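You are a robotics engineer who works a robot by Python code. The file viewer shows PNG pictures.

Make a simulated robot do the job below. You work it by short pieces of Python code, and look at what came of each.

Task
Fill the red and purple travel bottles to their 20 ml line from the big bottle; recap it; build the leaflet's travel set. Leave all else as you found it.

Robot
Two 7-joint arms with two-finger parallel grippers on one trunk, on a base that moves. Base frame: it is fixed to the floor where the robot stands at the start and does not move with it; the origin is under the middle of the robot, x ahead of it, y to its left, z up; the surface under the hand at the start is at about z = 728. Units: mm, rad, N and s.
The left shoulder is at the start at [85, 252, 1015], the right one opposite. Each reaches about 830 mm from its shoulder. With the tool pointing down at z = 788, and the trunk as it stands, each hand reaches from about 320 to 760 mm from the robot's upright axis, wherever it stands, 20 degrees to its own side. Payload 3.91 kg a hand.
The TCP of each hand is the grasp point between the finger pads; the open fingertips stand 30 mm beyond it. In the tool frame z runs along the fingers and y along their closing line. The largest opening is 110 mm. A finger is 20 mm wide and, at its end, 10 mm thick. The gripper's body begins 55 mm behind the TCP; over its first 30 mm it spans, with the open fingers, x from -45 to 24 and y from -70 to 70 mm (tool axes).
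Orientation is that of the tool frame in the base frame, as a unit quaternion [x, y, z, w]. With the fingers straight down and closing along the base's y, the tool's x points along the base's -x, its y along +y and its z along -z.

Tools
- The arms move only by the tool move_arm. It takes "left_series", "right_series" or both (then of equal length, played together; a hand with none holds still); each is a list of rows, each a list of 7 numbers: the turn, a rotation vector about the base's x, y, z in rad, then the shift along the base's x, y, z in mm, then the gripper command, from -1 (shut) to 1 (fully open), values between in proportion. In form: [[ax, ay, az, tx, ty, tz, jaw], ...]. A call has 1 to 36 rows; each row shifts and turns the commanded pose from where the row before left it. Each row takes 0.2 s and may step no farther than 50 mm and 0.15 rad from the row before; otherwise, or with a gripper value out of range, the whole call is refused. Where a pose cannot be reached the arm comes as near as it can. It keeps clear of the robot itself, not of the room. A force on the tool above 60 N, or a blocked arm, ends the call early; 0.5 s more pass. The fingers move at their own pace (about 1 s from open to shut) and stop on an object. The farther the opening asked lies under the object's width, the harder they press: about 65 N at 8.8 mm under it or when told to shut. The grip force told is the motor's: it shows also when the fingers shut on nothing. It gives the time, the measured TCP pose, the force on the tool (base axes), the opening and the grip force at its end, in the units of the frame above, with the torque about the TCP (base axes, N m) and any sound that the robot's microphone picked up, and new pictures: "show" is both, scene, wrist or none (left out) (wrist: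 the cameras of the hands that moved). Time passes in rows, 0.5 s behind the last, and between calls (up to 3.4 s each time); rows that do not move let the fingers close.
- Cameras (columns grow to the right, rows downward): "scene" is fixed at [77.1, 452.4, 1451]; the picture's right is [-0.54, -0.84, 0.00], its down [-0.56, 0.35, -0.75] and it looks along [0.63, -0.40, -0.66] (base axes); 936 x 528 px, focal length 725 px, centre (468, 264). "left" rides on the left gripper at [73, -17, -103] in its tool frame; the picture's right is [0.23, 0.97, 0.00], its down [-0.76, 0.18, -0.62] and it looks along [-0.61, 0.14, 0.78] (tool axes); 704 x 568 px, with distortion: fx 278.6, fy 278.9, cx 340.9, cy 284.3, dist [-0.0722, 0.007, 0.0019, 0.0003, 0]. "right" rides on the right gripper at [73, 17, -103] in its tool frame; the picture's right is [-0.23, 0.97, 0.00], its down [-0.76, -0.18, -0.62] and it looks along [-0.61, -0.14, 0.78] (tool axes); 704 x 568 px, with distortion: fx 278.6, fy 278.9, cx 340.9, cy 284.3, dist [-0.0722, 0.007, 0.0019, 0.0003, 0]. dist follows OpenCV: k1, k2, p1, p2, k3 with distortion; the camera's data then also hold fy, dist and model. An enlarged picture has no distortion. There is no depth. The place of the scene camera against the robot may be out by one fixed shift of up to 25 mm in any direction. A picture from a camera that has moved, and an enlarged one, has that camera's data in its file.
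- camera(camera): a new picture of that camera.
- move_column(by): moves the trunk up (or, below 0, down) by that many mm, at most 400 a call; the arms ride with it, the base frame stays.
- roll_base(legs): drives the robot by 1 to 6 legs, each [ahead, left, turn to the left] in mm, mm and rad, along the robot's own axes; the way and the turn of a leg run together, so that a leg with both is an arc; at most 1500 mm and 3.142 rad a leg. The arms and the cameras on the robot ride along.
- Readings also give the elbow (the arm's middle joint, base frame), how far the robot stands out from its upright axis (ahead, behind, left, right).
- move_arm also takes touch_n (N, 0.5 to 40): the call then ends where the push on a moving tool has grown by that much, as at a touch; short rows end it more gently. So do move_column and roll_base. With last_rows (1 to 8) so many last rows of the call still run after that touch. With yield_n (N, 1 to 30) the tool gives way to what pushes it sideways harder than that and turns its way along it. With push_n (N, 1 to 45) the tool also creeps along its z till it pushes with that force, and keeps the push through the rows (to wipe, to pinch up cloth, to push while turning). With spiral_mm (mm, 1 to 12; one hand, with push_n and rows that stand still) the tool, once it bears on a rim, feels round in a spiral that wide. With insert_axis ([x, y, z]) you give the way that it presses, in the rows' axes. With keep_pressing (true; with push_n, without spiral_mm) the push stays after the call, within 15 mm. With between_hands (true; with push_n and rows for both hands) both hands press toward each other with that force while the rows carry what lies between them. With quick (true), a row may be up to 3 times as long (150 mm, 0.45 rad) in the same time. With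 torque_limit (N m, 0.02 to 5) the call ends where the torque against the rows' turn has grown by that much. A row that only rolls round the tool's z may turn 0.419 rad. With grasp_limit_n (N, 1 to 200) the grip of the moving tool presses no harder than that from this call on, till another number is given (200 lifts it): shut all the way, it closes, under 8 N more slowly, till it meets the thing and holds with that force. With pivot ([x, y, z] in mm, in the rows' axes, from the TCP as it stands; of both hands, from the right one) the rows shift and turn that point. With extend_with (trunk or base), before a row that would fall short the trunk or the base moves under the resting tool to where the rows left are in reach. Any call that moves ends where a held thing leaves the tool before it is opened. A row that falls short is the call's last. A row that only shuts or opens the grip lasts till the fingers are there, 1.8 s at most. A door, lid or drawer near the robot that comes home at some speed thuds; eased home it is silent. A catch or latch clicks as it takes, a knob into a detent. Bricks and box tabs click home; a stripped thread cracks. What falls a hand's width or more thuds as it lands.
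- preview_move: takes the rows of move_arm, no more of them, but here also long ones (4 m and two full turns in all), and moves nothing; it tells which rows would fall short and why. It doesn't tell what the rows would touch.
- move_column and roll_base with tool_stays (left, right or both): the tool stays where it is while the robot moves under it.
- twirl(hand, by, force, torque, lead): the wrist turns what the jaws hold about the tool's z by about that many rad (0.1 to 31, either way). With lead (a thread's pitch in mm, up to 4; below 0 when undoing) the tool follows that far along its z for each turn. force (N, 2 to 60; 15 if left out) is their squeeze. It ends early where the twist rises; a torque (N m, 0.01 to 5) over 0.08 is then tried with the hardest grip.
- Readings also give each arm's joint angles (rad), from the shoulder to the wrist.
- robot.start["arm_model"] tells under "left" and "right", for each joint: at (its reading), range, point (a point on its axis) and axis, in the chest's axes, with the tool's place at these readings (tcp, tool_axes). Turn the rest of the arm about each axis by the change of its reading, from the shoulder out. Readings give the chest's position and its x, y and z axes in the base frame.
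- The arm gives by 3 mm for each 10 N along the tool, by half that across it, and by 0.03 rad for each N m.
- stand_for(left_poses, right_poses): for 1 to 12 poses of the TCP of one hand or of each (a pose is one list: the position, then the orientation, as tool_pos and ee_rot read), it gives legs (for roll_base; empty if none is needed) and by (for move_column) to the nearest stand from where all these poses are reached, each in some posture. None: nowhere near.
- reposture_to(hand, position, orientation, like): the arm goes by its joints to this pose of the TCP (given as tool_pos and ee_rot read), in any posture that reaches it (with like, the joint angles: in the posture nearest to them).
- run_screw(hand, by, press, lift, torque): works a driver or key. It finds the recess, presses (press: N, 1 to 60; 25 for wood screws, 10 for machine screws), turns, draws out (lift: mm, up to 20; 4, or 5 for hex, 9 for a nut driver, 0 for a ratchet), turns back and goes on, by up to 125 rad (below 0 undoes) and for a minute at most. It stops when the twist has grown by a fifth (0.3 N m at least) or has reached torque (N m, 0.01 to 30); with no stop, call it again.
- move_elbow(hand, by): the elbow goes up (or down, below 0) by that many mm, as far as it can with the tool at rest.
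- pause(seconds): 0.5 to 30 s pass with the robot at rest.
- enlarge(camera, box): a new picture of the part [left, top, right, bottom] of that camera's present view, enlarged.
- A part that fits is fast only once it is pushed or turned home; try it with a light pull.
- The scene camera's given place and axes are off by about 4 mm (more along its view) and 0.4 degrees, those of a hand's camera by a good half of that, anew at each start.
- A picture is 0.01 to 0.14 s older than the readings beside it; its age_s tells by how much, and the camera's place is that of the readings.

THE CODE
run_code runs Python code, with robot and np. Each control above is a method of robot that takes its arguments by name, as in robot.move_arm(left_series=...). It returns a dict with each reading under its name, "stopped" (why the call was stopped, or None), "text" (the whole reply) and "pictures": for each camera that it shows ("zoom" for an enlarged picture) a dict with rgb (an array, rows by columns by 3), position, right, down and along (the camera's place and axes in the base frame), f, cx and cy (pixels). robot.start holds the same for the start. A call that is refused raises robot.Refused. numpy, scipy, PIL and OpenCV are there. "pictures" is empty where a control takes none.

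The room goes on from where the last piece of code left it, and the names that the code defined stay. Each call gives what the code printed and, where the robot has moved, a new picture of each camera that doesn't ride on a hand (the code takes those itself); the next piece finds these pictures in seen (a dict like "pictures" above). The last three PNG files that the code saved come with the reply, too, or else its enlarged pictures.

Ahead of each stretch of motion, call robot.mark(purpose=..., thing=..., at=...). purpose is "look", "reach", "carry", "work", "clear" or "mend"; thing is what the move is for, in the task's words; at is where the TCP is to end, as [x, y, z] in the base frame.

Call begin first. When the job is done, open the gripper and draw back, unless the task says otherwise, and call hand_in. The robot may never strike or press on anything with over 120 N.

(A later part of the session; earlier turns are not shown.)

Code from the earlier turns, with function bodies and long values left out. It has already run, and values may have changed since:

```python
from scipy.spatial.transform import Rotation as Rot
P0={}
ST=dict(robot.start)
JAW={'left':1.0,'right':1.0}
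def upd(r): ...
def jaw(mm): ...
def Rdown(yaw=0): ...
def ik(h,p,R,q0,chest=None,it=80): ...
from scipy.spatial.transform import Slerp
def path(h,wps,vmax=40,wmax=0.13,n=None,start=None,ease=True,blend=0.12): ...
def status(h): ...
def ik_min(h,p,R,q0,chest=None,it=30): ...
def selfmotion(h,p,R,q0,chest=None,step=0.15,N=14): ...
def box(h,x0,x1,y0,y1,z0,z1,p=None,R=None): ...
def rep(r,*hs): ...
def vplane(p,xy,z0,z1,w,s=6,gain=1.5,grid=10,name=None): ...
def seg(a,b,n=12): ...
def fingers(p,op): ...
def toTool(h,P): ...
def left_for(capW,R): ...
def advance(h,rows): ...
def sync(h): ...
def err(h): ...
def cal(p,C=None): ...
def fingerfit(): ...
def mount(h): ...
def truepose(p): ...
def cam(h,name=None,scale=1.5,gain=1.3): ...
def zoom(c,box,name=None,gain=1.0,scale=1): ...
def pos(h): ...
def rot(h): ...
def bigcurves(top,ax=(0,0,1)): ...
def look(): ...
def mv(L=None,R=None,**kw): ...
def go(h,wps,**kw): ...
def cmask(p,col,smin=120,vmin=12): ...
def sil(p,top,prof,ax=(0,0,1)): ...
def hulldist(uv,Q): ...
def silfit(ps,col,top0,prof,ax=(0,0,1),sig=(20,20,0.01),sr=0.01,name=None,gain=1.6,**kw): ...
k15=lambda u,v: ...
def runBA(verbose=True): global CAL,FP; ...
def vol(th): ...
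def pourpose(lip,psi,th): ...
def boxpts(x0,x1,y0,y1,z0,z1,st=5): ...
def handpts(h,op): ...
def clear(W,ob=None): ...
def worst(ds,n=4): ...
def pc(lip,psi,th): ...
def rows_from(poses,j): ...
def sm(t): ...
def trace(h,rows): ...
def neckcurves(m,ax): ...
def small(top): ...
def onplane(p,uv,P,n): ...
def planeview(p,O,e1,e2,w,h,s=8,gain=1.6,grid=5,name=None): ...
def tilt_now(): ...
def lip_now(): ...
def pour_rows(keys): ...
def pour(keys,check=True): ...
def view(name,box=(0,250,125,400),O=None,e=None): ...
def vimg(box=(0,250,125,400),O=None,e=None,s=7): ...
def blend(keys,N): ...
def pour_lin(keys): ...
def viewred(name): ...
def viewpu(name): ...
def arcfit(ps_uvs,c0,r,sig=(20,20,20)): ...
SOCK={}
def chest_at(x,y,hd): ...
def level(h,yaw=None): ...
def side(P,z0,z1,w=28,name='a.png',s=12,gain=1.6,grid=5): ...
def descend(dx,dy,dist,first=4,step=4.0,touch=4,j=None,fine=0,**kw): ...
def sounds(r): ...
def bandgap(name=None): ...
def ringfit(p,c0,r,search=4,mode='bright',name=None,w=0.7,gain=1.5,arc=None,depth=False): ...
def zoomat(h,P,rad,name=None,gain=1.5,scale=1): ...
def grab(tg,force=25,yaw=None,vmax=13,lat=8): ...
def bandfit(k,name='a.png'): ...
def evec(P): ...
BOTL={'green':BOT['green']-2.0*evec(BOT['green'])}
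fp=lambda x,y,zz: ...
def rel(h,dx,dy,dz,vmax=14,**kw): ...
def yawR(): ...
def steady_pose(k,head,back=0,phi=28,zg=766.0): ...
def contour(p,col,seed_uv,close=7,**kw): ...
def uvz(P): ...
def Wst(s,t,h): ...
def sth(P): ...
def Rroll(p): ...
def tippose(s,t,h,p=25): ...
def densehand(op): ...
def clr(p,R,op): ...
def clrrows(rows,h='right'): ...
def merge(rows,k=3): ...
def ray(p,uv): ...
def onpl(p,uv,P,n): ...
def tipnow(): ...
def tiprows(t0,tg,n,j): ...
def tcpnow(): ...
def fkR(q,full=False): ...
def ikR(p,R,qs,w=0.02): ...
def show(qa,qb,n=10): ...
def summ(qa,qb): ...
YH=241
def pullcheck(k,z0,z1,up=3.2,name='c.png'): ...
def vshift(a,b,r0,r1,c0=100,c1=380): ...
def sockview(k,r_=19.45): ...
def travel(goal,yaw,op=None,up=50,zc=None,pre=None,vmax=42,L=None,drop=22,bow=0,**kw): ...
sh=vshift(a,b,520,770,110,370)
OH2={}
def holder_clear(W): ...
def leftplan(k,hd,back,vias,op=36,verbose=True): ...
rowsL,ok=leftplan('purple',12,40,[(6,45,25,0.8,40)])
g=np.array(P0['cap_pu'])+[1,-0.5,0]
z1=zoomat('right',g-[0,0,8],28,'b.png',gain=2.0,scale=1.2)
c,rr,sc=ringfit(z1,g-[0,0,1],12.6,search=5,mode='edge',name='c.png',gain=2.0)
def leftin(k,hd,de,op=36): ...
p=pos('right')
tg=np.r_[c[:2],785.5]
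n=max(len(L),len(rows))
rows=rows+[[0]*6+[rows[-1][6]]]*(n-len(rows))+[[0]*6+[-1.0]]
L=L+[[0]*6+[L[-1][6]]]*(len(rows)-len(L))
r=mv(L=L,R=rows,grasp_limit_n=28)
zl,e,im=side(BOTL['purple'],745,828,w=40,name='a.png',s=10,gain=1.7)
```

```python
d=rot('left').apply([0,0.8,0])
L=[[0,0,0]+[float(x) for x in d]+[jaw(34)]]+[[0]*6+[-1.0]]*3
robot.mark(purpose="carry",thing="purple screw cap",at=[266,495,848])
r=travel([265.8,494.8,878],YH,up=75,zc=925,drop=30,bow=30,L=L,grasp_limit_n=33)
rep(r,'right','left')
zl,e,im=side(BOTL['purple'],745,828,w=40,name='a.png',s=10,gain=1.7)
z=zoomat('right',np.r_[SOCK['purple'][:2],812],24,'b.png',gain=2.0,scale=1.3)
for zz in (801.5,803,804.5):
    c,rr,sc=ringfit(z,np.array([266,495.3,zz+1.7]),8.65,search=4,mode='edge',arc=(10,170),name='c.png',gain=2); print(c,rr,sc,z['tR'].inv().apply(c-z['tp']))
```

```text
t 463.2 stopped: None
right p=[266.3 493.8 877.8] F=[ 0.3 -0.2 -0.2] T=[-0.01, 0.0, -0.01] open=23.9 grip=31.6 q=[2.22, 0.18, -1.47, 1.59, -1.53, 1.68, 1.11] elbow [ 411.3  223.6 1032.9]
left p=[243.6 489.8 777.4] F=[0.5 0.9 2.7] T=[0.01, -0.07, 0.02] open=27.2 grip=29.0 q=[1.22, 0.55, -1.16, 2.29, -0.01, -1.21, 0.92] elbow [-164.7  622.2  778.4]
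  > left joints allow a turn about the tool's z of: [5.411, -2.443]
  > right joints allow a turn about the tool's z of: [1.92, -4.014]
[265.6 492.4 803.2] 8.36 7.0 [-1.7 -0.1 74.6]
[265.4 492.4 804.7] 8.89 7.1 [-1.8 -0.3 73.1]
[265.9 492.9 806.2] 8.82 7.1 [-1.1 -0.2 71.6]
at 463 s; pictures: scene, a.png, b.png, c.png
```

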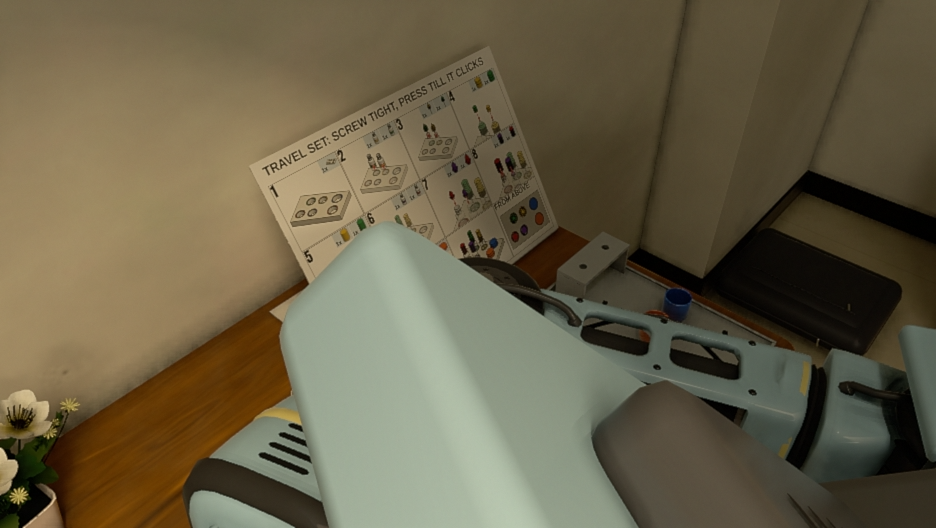

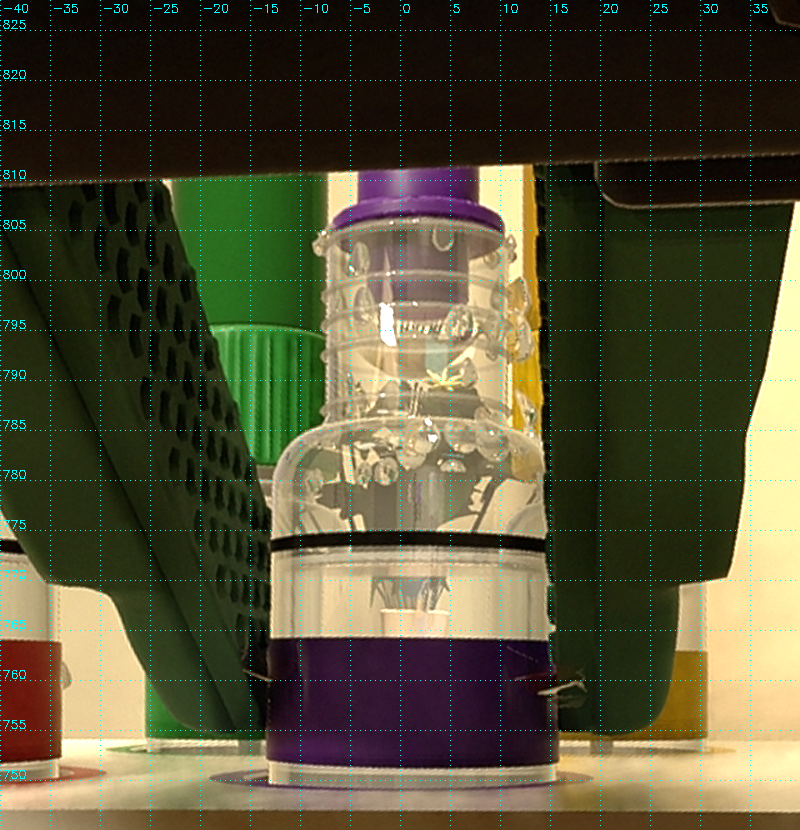

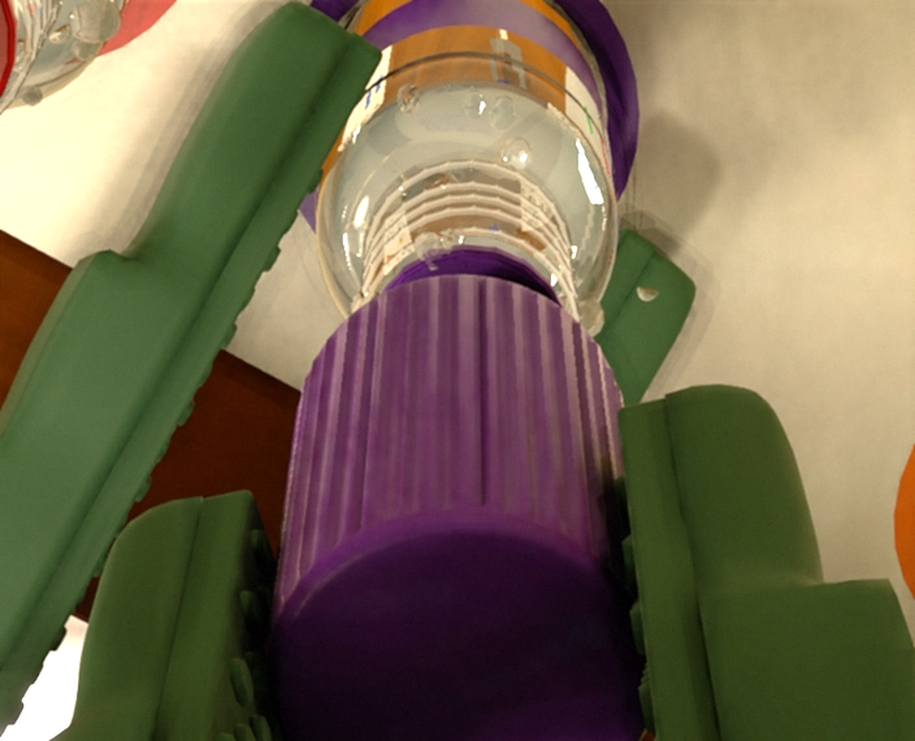

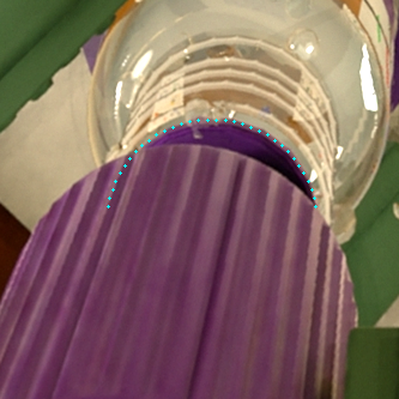

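```python
cc,rr,sc=ringfit(z,z['tp']+z['tR'].apply([0,0,50.2]),12.65,search=2.5,mode='edge',arc=(15,165)); tc=z['tR'].inv().apply(cc-z['tp']); print('cap bottom',tc,rr,sc)
dx=float(np.clip(-1.3-tc[0],-2,1)); print(dx)
r=descend(dx,0,18.5,first=5,step=5,touch=3)
zl,e,im=side(BOTL['purple'],780,815,w=20,name='a.png',s=20,gain=1.7); print(rot('right').inv().apply(e).round(2).tolist())
z=zoomat('right',np.r_[SOCK['purple'][:2],806],22,'b.png',gain=2.0,scale=1.3)
```

```text
cap bottom [ 1.  -0.2 50.2] 12.79 6.9
-2.0
went down 19.1 | F [0.1 0.3 0.1] | no touch | []
[-0.66, 0.75, -0.0]
at 465 s; pictures: scene, a.png, b.png
```

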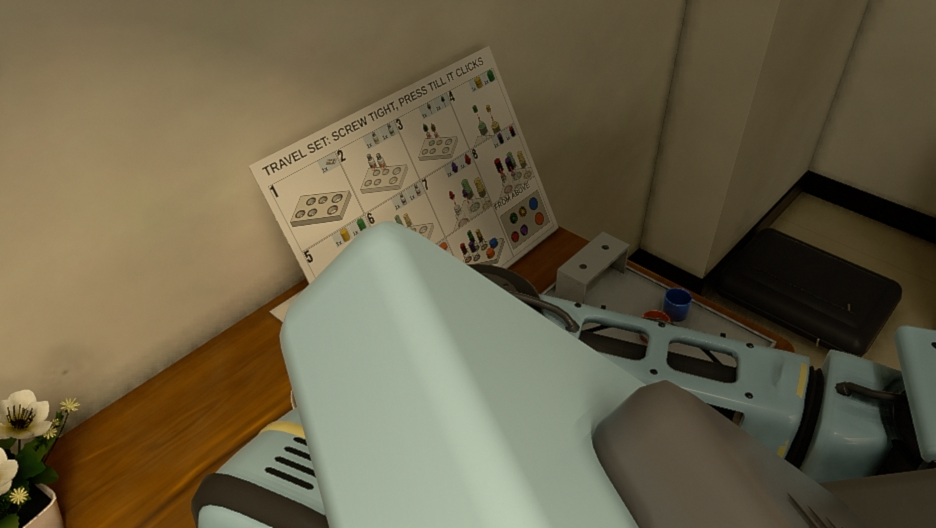

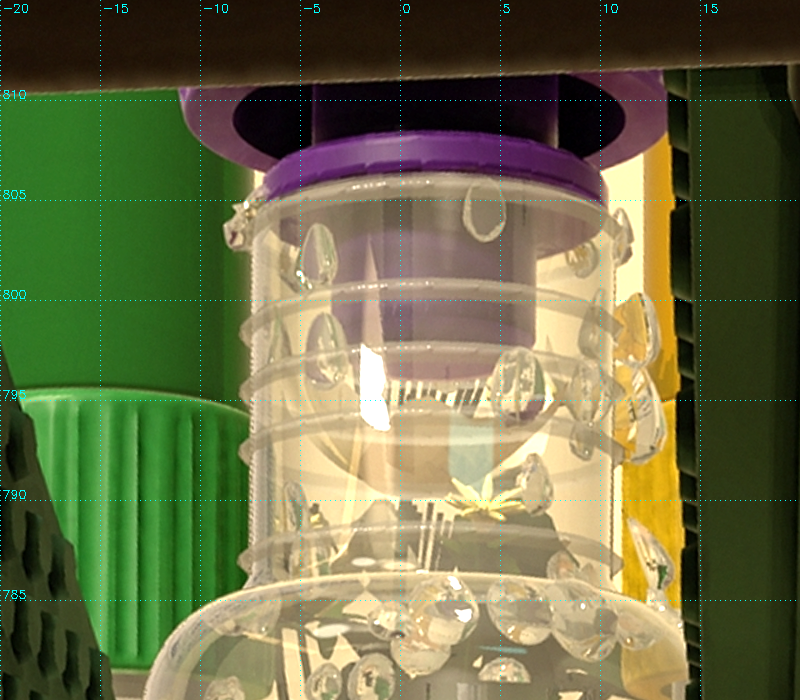

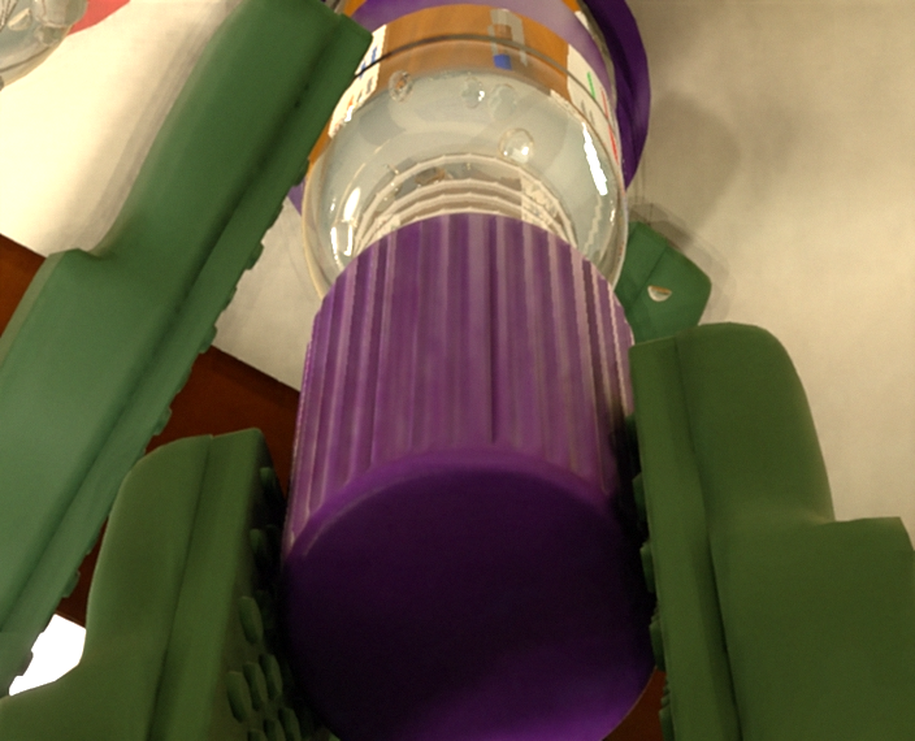

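```python
r=descend(-0.8,-0.3,20,first=2,step=3,touch=5,fine=9)
rep(r,'right','left')
zl,e,im=side(BOTL['purple'],780,815,w=20,name='a.png',s=20,gain=1.7)
```

```text
went down 16.7 | F [0.5 0.6 0.7] | stopped in row 11 (right hand): the forc | []
t 467.4 stopped: stopped in row 11 (right hand): the force on the tool changed by as much as was asked; the commanded pose now lies on the row's line, as far along as the tool got
right p=[264.4 491.1 842. ] F=[0.5 0.6 0.7] T=[-0.03, -0.02, 0.01] open=23.9 grip=31.8 q=[2.16, 0.19, -1.51, 1.62, -1.59, 1.64, 1.12] elbow [ 413.1  222.6 1012.5]
left p=[245.2 490.1 777.7] F=[-0.5 -0.1  1.8] T=[-0.02, -0.01, 0.01] open=27.2 grip=28.6 q=[1.22, 0.55, -1.16, 2.3, -0.01, -1.21, 0.92] elbow [-164.7  622.2  778.4]
  > right joints allow a turn about the tool's z of: [1.92, -4.014]
  > stopped in row 11 (right hand): the force on the tool changed by as much as was asked; the commanded pose now lies on the row's line, as far along as the tool got
at 467 s; pictures: scene, a.png
```

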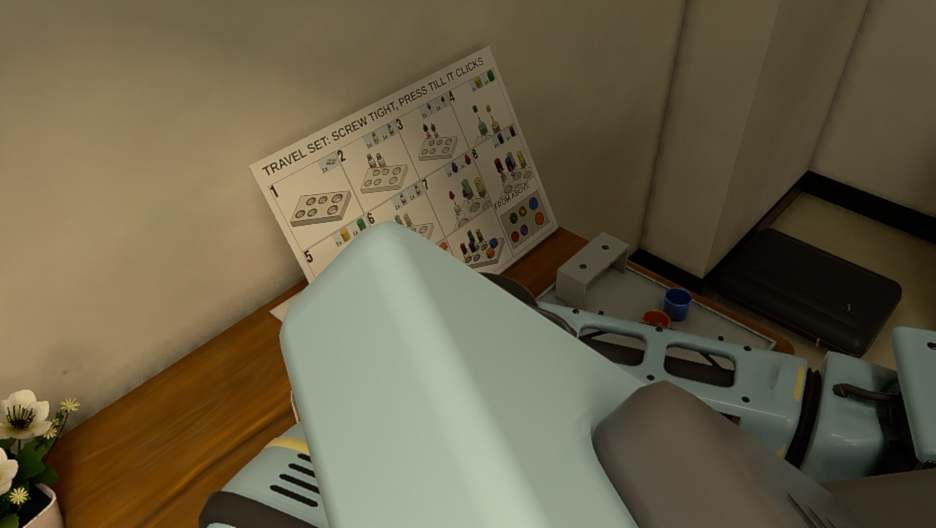

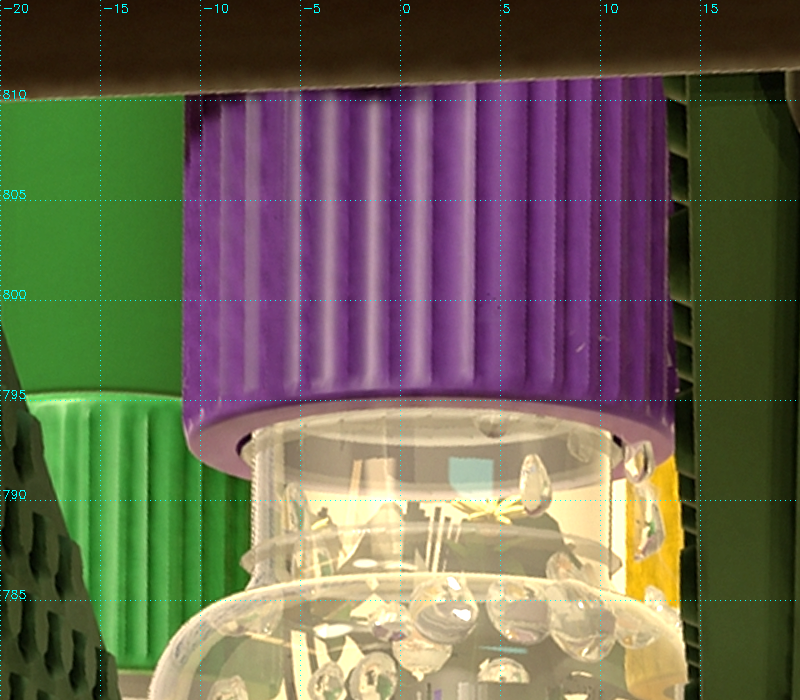

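```python
robot.mark(purpose="work",thing="purple screw cap",at=[264.5,491.5,839])
r=upd(robot.twirl(hand='right',by=20,force=20,torque=0.3,lead=3)); look(); JAW['right']=jaw(ST['right_opening'])
rep(r,'right','left'); print(yawR())
zl,e,im=side(BOTL['purple'],745,815,w=24,name='a.png',s=12,gain=1.7)
z=zoomat('right',np.r_[SOCK['purple'][:2],806],40,'b.png',gain=2.0,scale=1.0)
```

```text
t 517.1 stopped: the twist at the wrist rose to the torque asked for
right p=[264.5 493.1 839.7] F=[ 0.2  0.  -0.2] T=[-0.02, -0.02, 0.0] open=39.1 grip=0.0 q=[2.1, 0.18, -1.44, 1.61, -1.65, 1.7, -0.25] elbow [412.6 223.8 994.6]
left p=[243.4 488.7 778.6] F=[-0.2 -0.4  0.9] T=[0.02, 0.0, 0.0] open=27.0 grip=31.6 q=[1.22, 0.55, -1.16, 2.3, -0.01, -1.21, 0.92] elbow [-162.7  625.5  779.4]
  > fingers rolled: 7.924
  > strokes: 7
  > stopped: the twist at the wrist rose to the torque asked for
-41.52519516810097
at 517 s; pictures: scene, a.png, b.png
```

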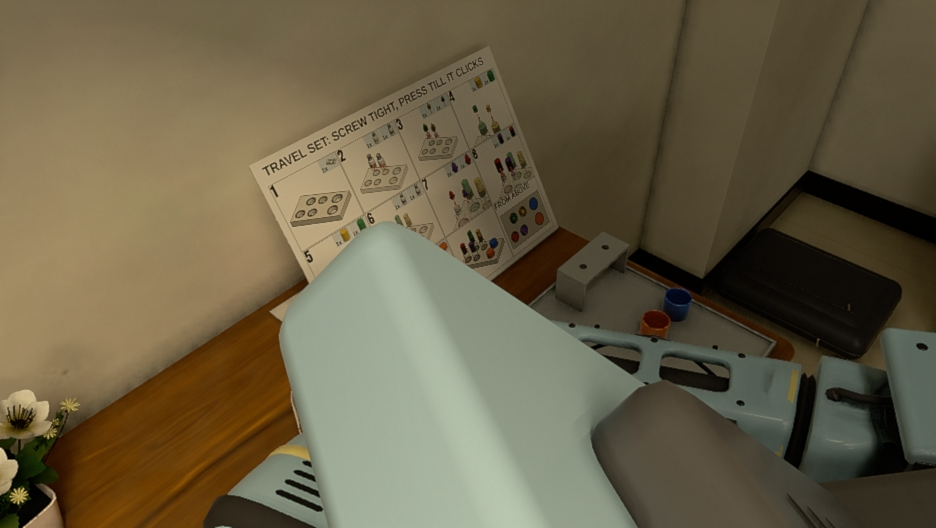

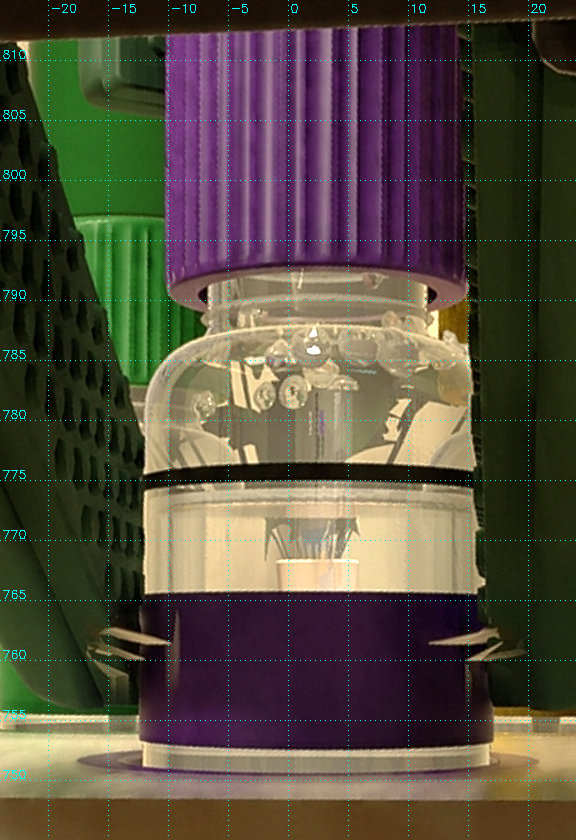

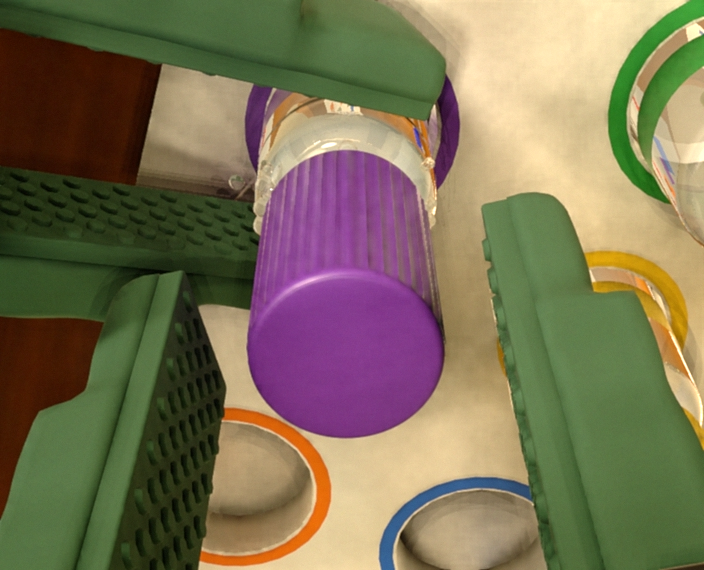

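```python
OH2['purple_top']=(np.r_[BOTL['purple'][:2],827],12.8)
pL,RL=pos('left'),rot('left'); zt=RL.apply([0,0,1])
p1,R1=steady_pose('red',-30,38)
Rs_=Slerp([0,1],Rot.from_quat([RL.as_quat(),R1.as_quat()]))
pre=[[0]*6+[jaw(35)]]*2
wps=[(pL-38*zt,RL,36),(np.array([192,530,801.]),Rs_(0.45),38),(p1,R1,38)]
rowsL=pre+path('left',wps,start=(pL,RL,jaw(35)),vmax=20)
T=trace('left',rowsL); ops=[35]+[(q[6]+1)*55 for q in rowsL]
Ws=[p+R.apply(handpts('left',o)) for (p,R),o in zip(T,ops)]
for i,W in enumerate(Ws): print(i,worst([clear(W,OH2)],2),np.round(holder_clear(W),1))
print(len(rowsL),robot.preview_move(left_series=rowsL)['text'])
```

```text
0 [('purple_body', 0.9), ('purple_top', 2.6)] [4.8 8. ]
1 [('purple_body', 0.9), ('purple_top', 2.6)] [4.8 8. ]
2 [('purple_body', 0.9), ('purple_top', 2.6)] [4.8 8. ]
3 [('purple_body', -0.7), ('purple_top', 1.0)] [10.2 13.4]
4 [('purple_body', 8.9), ('purple_top', 10.3)] [19.3 22.5]
5 [('red_body', 18.4), ('purple_body', 18.9)] [23.4 26.6]
6 [('red_body', 14.7), ('red_neck', 17.0)] [25.6 29. ]
7 [('red_body', 14.2), ('red_neck', 15.8)] [26.9 30.4]
8 [('red_body', 14.4), ('red_neck', 16.0)] [27.1 30.6]
9 [('red_body', 15.1), ('red_neck', 17.1)] [26.2 29.9]
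10 [('red_body', 15.8), ('red_neck', 19.0)] [24.5 28.2]
11 [('red_body', 16.1), ('red_neck', 20.1)] [22.3 26.3]
12 [('red_body', 16.2), ('red_neck', 20.6)] [21.2 25.2]
12 every row is in reach
at 517 s; pictures: scene
```

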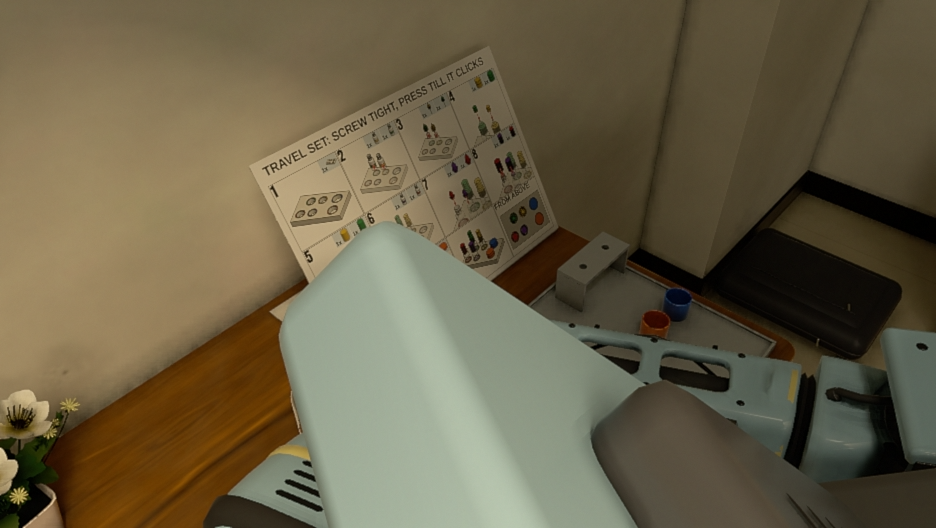

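```python
def backout(dist=36,op=36):
    zt=rot('left').apply([0,0,1]); rows=[[0]*6+[jaw(op)]]*2
    for f in (0.15,0.25,0.3,0.3): rows.append([0,0,0]+[float(x) for x in -zt*dist*f]+[jaw(op)])
    return rows,pos('left')-zt*dist
pre,pb=backout(36,35.5)
rowsL=pre+path('left',[(np.array([192,530,801.]),Rs_(0.45),38),(p1,R1,38)],start=(pb,RL,jaw(35.5)),vmax=20)
T=trace('left',rowsL); ops=[35.5]+[(q[6]+1)*55 for q in rowsL]
Ws=[p+R.apply(handpts('left',o)) for (p,R),o in zip(T,ops)]
print([worst([clear(W,OH2)],1)[0] for W in Ws])
g=np.array(P0['cap_red'])+[-0.5,-0.5,0]
robot.mark(purpose="reach",thing="red screw cap",at=[float(g[0]),float(g[1]),785])
r=travel(g+[0,0,42],225,op=38,up=48,zc=900,drop=40,bow=30,L=[[0]*6+[-1.0]]*2+rowsL)
rep(r,'right','left')
z1=zoomat('right',g-[0,0,8],28,'b.png',gain=2.0,scale=1.2)
c,rr,sc=ringfit(z1,g-[0,0,0.3],12.6,search=5,mode='edge',name='c.png',gain=2.0); print(c,rr,sc,toTool('right',c))
zl,e,im=side(BOTL['red'],745,828,w=40,name='a.png',s=10,gain=1.5); print(e,toTool('left',np.r_[BOTL['red'][:2],766]))
```

```text
[('purple_body', 1.1), ('purple_body', 1.1), ('purple_body', 1.1), ('purple_body', 1.1), ('purple_body', 1.8), ('purple_body', 6.6), ('purple_body', 14.5), ('red_body', 13.0), ('red_body', 12.1), ('red_body', 14.4), ('red_body', 14.4), ('red_body', 15.2), ('red_body', 15.9), ('red_body', 16.1), ('red_body', 16.2)]
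t 521.0 stopped: None
right p=[450.4  99.1 815.5] F=[ 0.   0.3 -1.3] T=[0.01, 0.02, 0.01] open=39.1 grip=0.1 q=[2.01, 1.57, -1.44, 2.31, -1.6, 1.54, 0.7] elbow [ 392.9 -201.9 1017.5]
left p=[202.6 571.8 795.2] F=[ 0.7 -0.5  0.9] T=[-0.01, 0.0, 0.02] open=37.3 grip=0.1 q=[1.74, 1.02, -1.47, 2.04, 1.78, -0.41, -0.61] elbow [-239.1  715.2  938.3]
  > left joints allow a turn about the tool's z of: [2.443, -4.538]
  > right joints allow a turn about the tool's z of: [2.269, -3.665]
[450.8 100.  771. ] 12.58 6.3 [ 0.9 -0.3 44.4]
[-0.4 -0.9  0. ] [-0.6 -0.6 63.2]
at 521 s; pictures: scene, b.png, c.png, a.png
```

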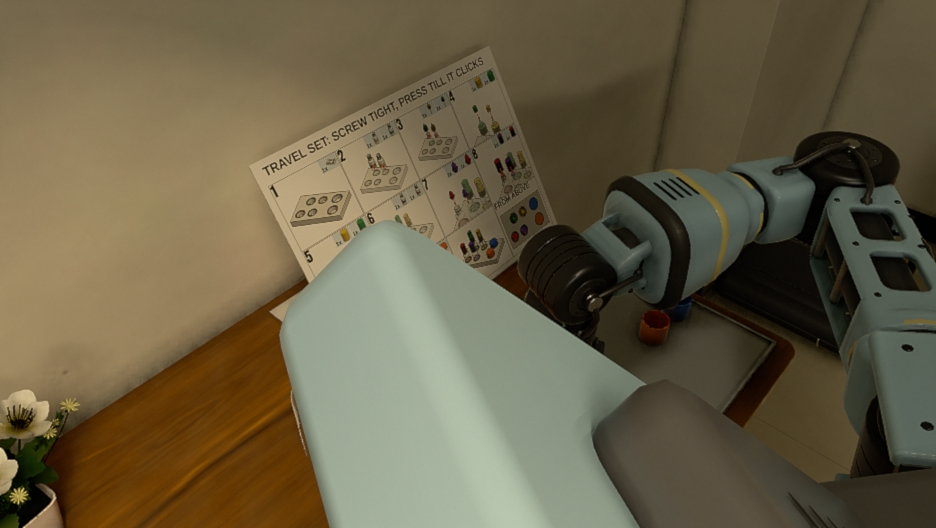

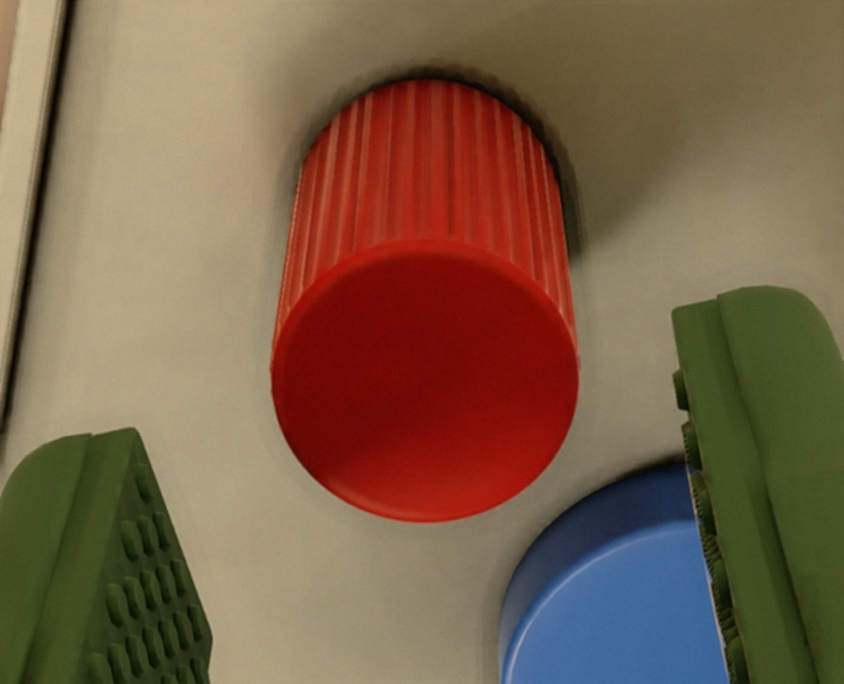

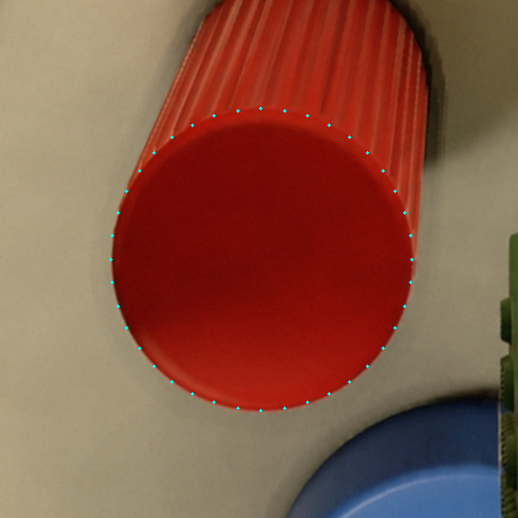

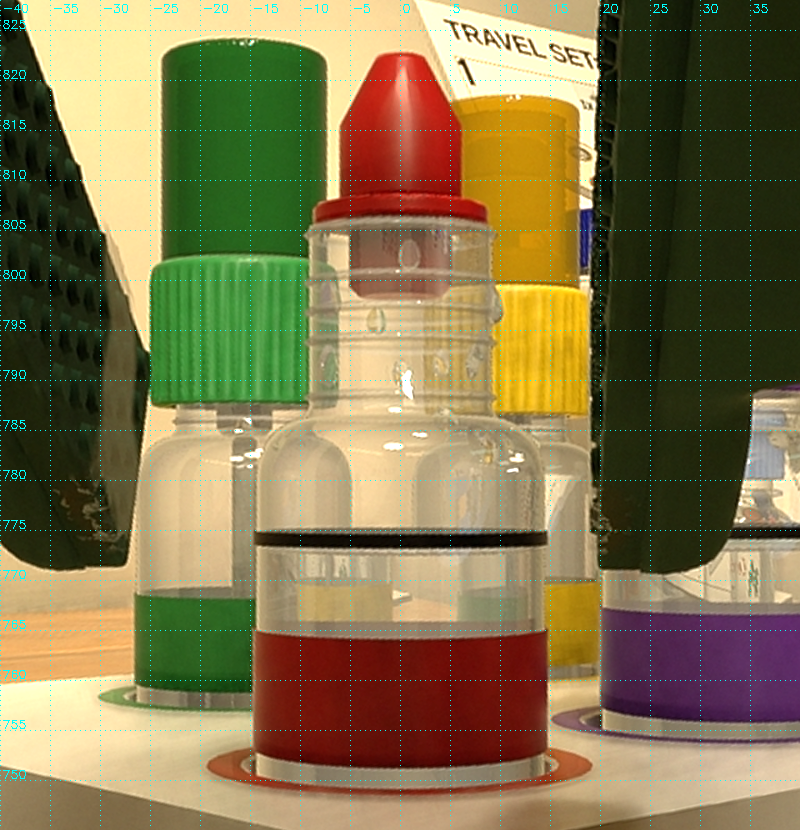

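```python
L=leftin('red',-30,-0.2,37)
p=pos('right'); tg=np.r_[c[:2],785.5]
rows=go('right',[(np.r_[tg[:2],p[2]-8],level('right')),(tg,None)],vmax=13)
n=max(len(L),len(rows)); rows=rows+[[0]*6+[rows[-1][6]]]*(n-len(rows))+[[0]*6+[-1.0]]; L=L+[[0]*6+[L[-1][6]]]*(len(rows)-len(L))
r=mv(L=L,R=rows,grasp_limit_n=28); rep(r,'right','left')
zl,e,im=side(BOTL['red'],745,828,w=40,name='a.png',s=10,gain=1.7); print(toTool('left',np.r_[BOTL['red'][:2],766]))
```

```text
t 523.9 stopped: None
right p=[452.2 100.4 784.2] F=[-1.1  0.6  0.3] T=[0.03, 0.01, 0.0] open=24.3 grip=23.3 q=[1.94, 1.56, -1.49, 2.29, -1.67, 1.46, 0.7] elbow [ 397.8 -201.9 1011.4]
left p=[232.  554.1 775.3] F=[-0.3  0.2  0.3] T=[0.01, 0.03, 0.01] open=37.3 grip=0.0 q=[1.74, 0.91, -1.51, 1.98, 1.65, -0.37, -0.49] elbow [-208.1  714.1  924.7]
  > left joints allow a turn about the tool's z of: [2.443, -4.538]
  > right joints allow a turn about the tool's z of: [2.269, -3.665]
[-2.1  0.2 23.6]
at 524 s; pictures: scene, a.png
```

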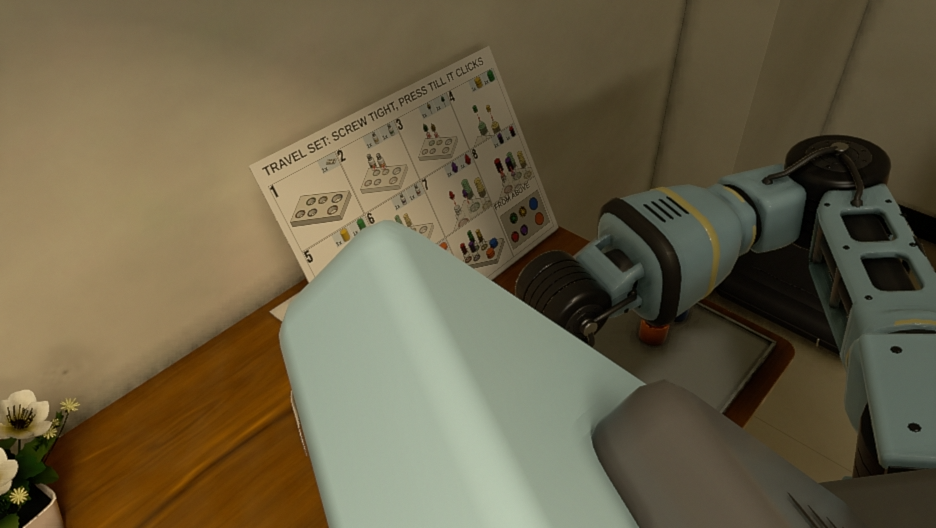

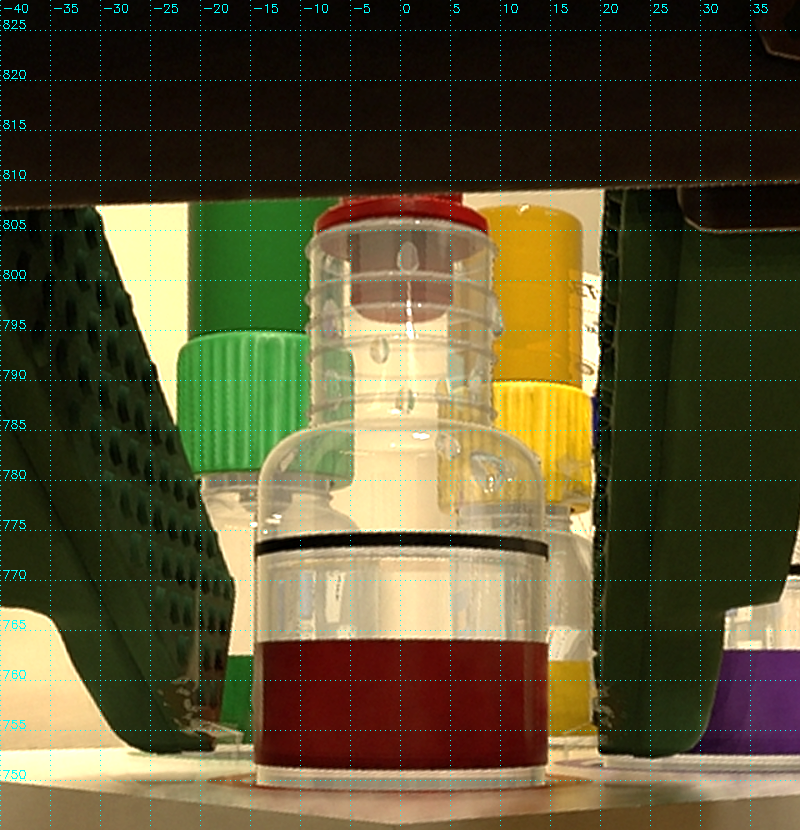

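```python
d=rot('left').apply([0,0.2,0])+[0,0,1.0]
L=[[0,0,0]+[float(x) for x in d]+[jaw(34)]]+[[0]*6+[-1.0]]*3
robot.mark(purpose="carry",thing="red screw cap",at=[251,542.5,842])
r=travel([250.6,542.0,879],YH,up=75,zc=928,drop=32,bow=30,L=L,grasp_limit_n=35)
rep(r,'right','left')
z=zoomat('right',np.r_[SOCK['red'][:2],812],24,'b.png',gain=2.0,scale=1.3)
for zz in (804,805.5,807):
    c,rr,sc=ringfit(z,np.array([251,543,zz]),8.65,search=4,mode='edge',arc=(20,160),name='c.png',gain=2); print(c,rr,sc,z['tR'].inv().apply(c-z['tp']))
cc,rr,sc=ringfit(z,z['tp']+z['tR'].apply([0,0,50.2]),12.65,search=2.5,mode='edge',arc=(15,165)); tc=z['tR'].inv().apply(cc-z['tp']); print('cap bottom',tc,rr,sc)
```

```text
t 528.0 stopped: None
right p=[250.4 542.3 878.5] F=[0.2 0.8 0.2] T=[0.01, 0.01, 0.01] open=24.2 grip=31.8 q=[2.24, 0.02, -1.49, 1.36, -1.53, 1.66, 1.02] elbow [ 375.1  262.6 1037.2]
left p=[232.4 552.6 776.5] F=[-0.2  0.3  0.3] T=[0.01, 0.02, -0.01] open=27.6 grip=30.7 q=[1.74, 0.91, -1.51, 1.98, 1.65, -0.37, -0.49] elbow [-208.1  714.1  924.7]
  > left joints allow a turn about the tool's z of: [2.443, -4.538]
  > right joints allow a turn about the tool's z of: [1.92, -4.014]
[251.3 542.3 804. ] 8.49 9.3 [ 0.4  0.4 74.5]
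[251.7 542.8 805.5] 8.44 9.3 [ 1.   0.5 73. ]
[252.1 543.2 807. ] 8.36 9.3 [ 1.6  0.7 71.5]
cap bottom [-0.8 -0.4 50.2] 12.79 7.0
at 528 s; pictures: scene, b.png, c.png
```

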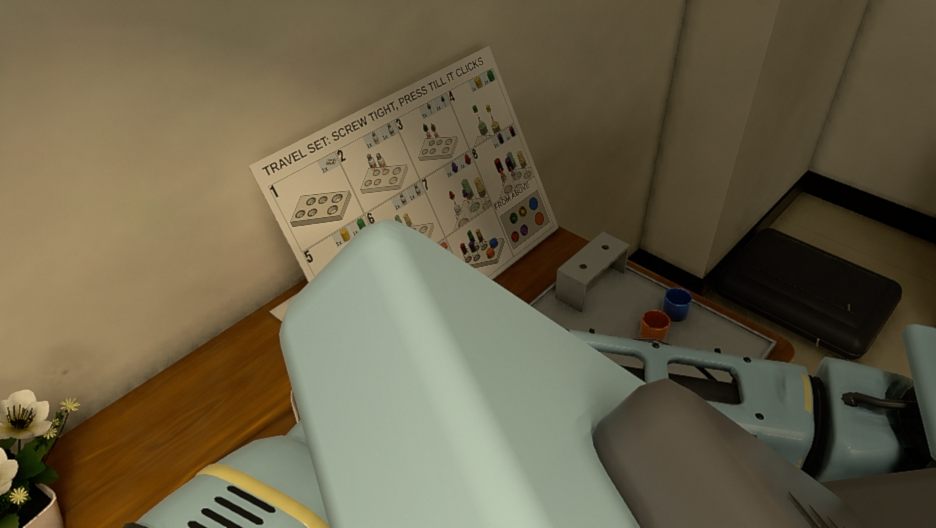

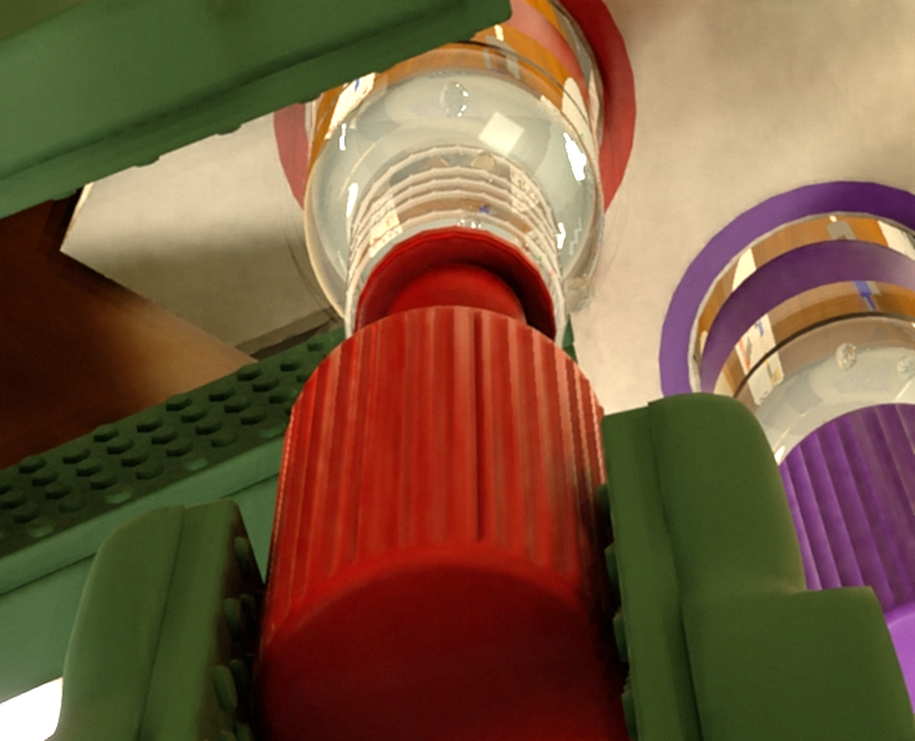

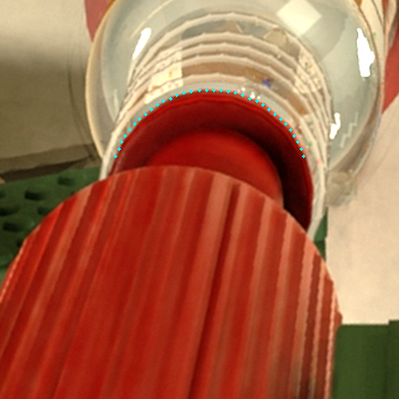

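```python
r=descend(1.3,0.5,20,first=5,step=5,touch=3)
zl,e,im=side(BOTL['red'],780,815,w=20,name='a.png',s=20,gain=1.9); print(rot('right').inv().apply(e).round(2).tolist())
z=zoomat('right',np.r_[SOCK['red'][:2],806],22,'b.png',gain=2.0,scale=1.3)
```

```text
went down 19.3 | F [-0.3 -0.1 -0.5] | no touch | []
[-1.0, 0.1, -0.0]
at 529 s; pictures: scene, a.png, b.png
```

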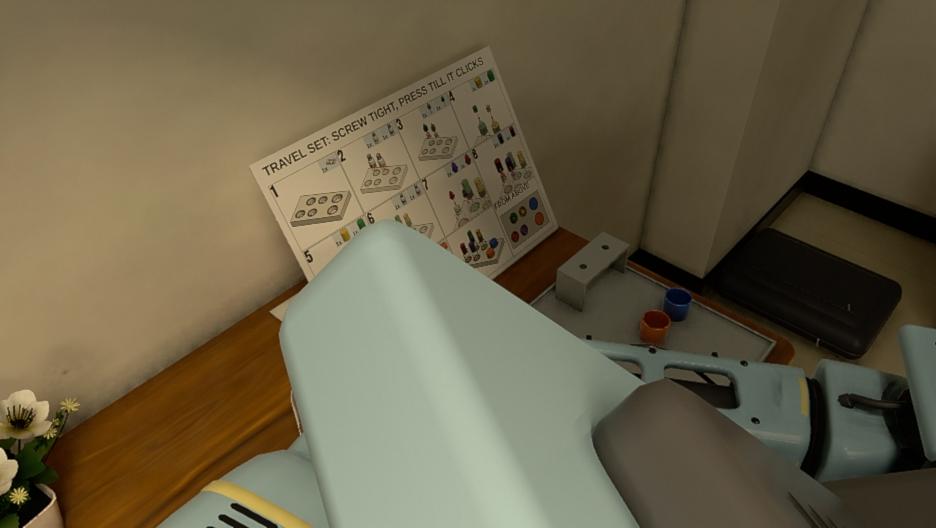

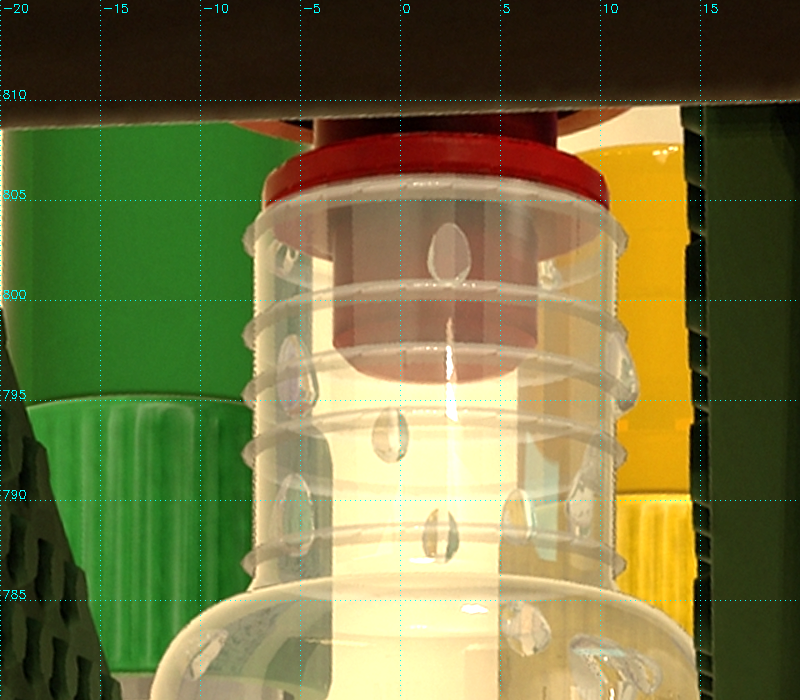

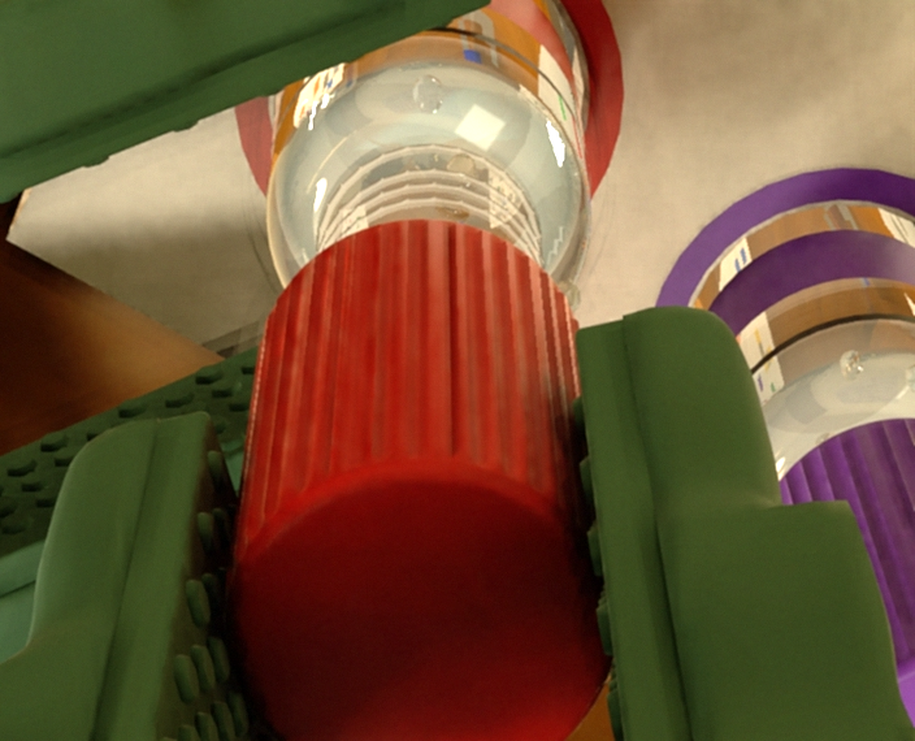

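```python
r=descend(-0.7,0.35,21,first=2,step=3,touch=5,fine=9)
rep(r,'right','left')
zl,e,im=side(BOTL['red'],780,815,w=20,name='a.png',s=20,gain=1.7)
```

```text
went down 18.8 | F [-0.2 -1.6  0.4] | stopped in row 12 (right hand): the forc | []
t 532.5 stopped: stopped in row 12 (right hand): the force on the tool changed by as much as was asked; the commanded pose now lies on the row's line, as far along as the tool got
right p=[249.4 541.7 840.4] F=[-0.2 -1.6  0.4] T=[-0.03, 0.03, -0.07] open=24.2 grip=31.3 q=[2.18, 0.03, -1.53, 1.38, -1.58, 1.61, 1.02] elbow [ 375.7  261.7 1017. ]
left p=[234.1 554.1 777.4] F=[-0.5  0.5  0.6] T=[-0.07, -0.1, -0.01] open=27.6 grip=31.0 q=[1.74, 0.91, -1.51, 1.98, 1.65, -0.37, -0.49] elbow [-208.1  714.1  924.7]
  > right joints allow a turn about the tool's z of: [1.92, -4.014]
  > stopped in row 12 (right hand): the force on the tool changed by as much as was asked; the commanded pose now lies on the row's line, as far along as the tool got
at 533 s; pictures: scene, a.png
```

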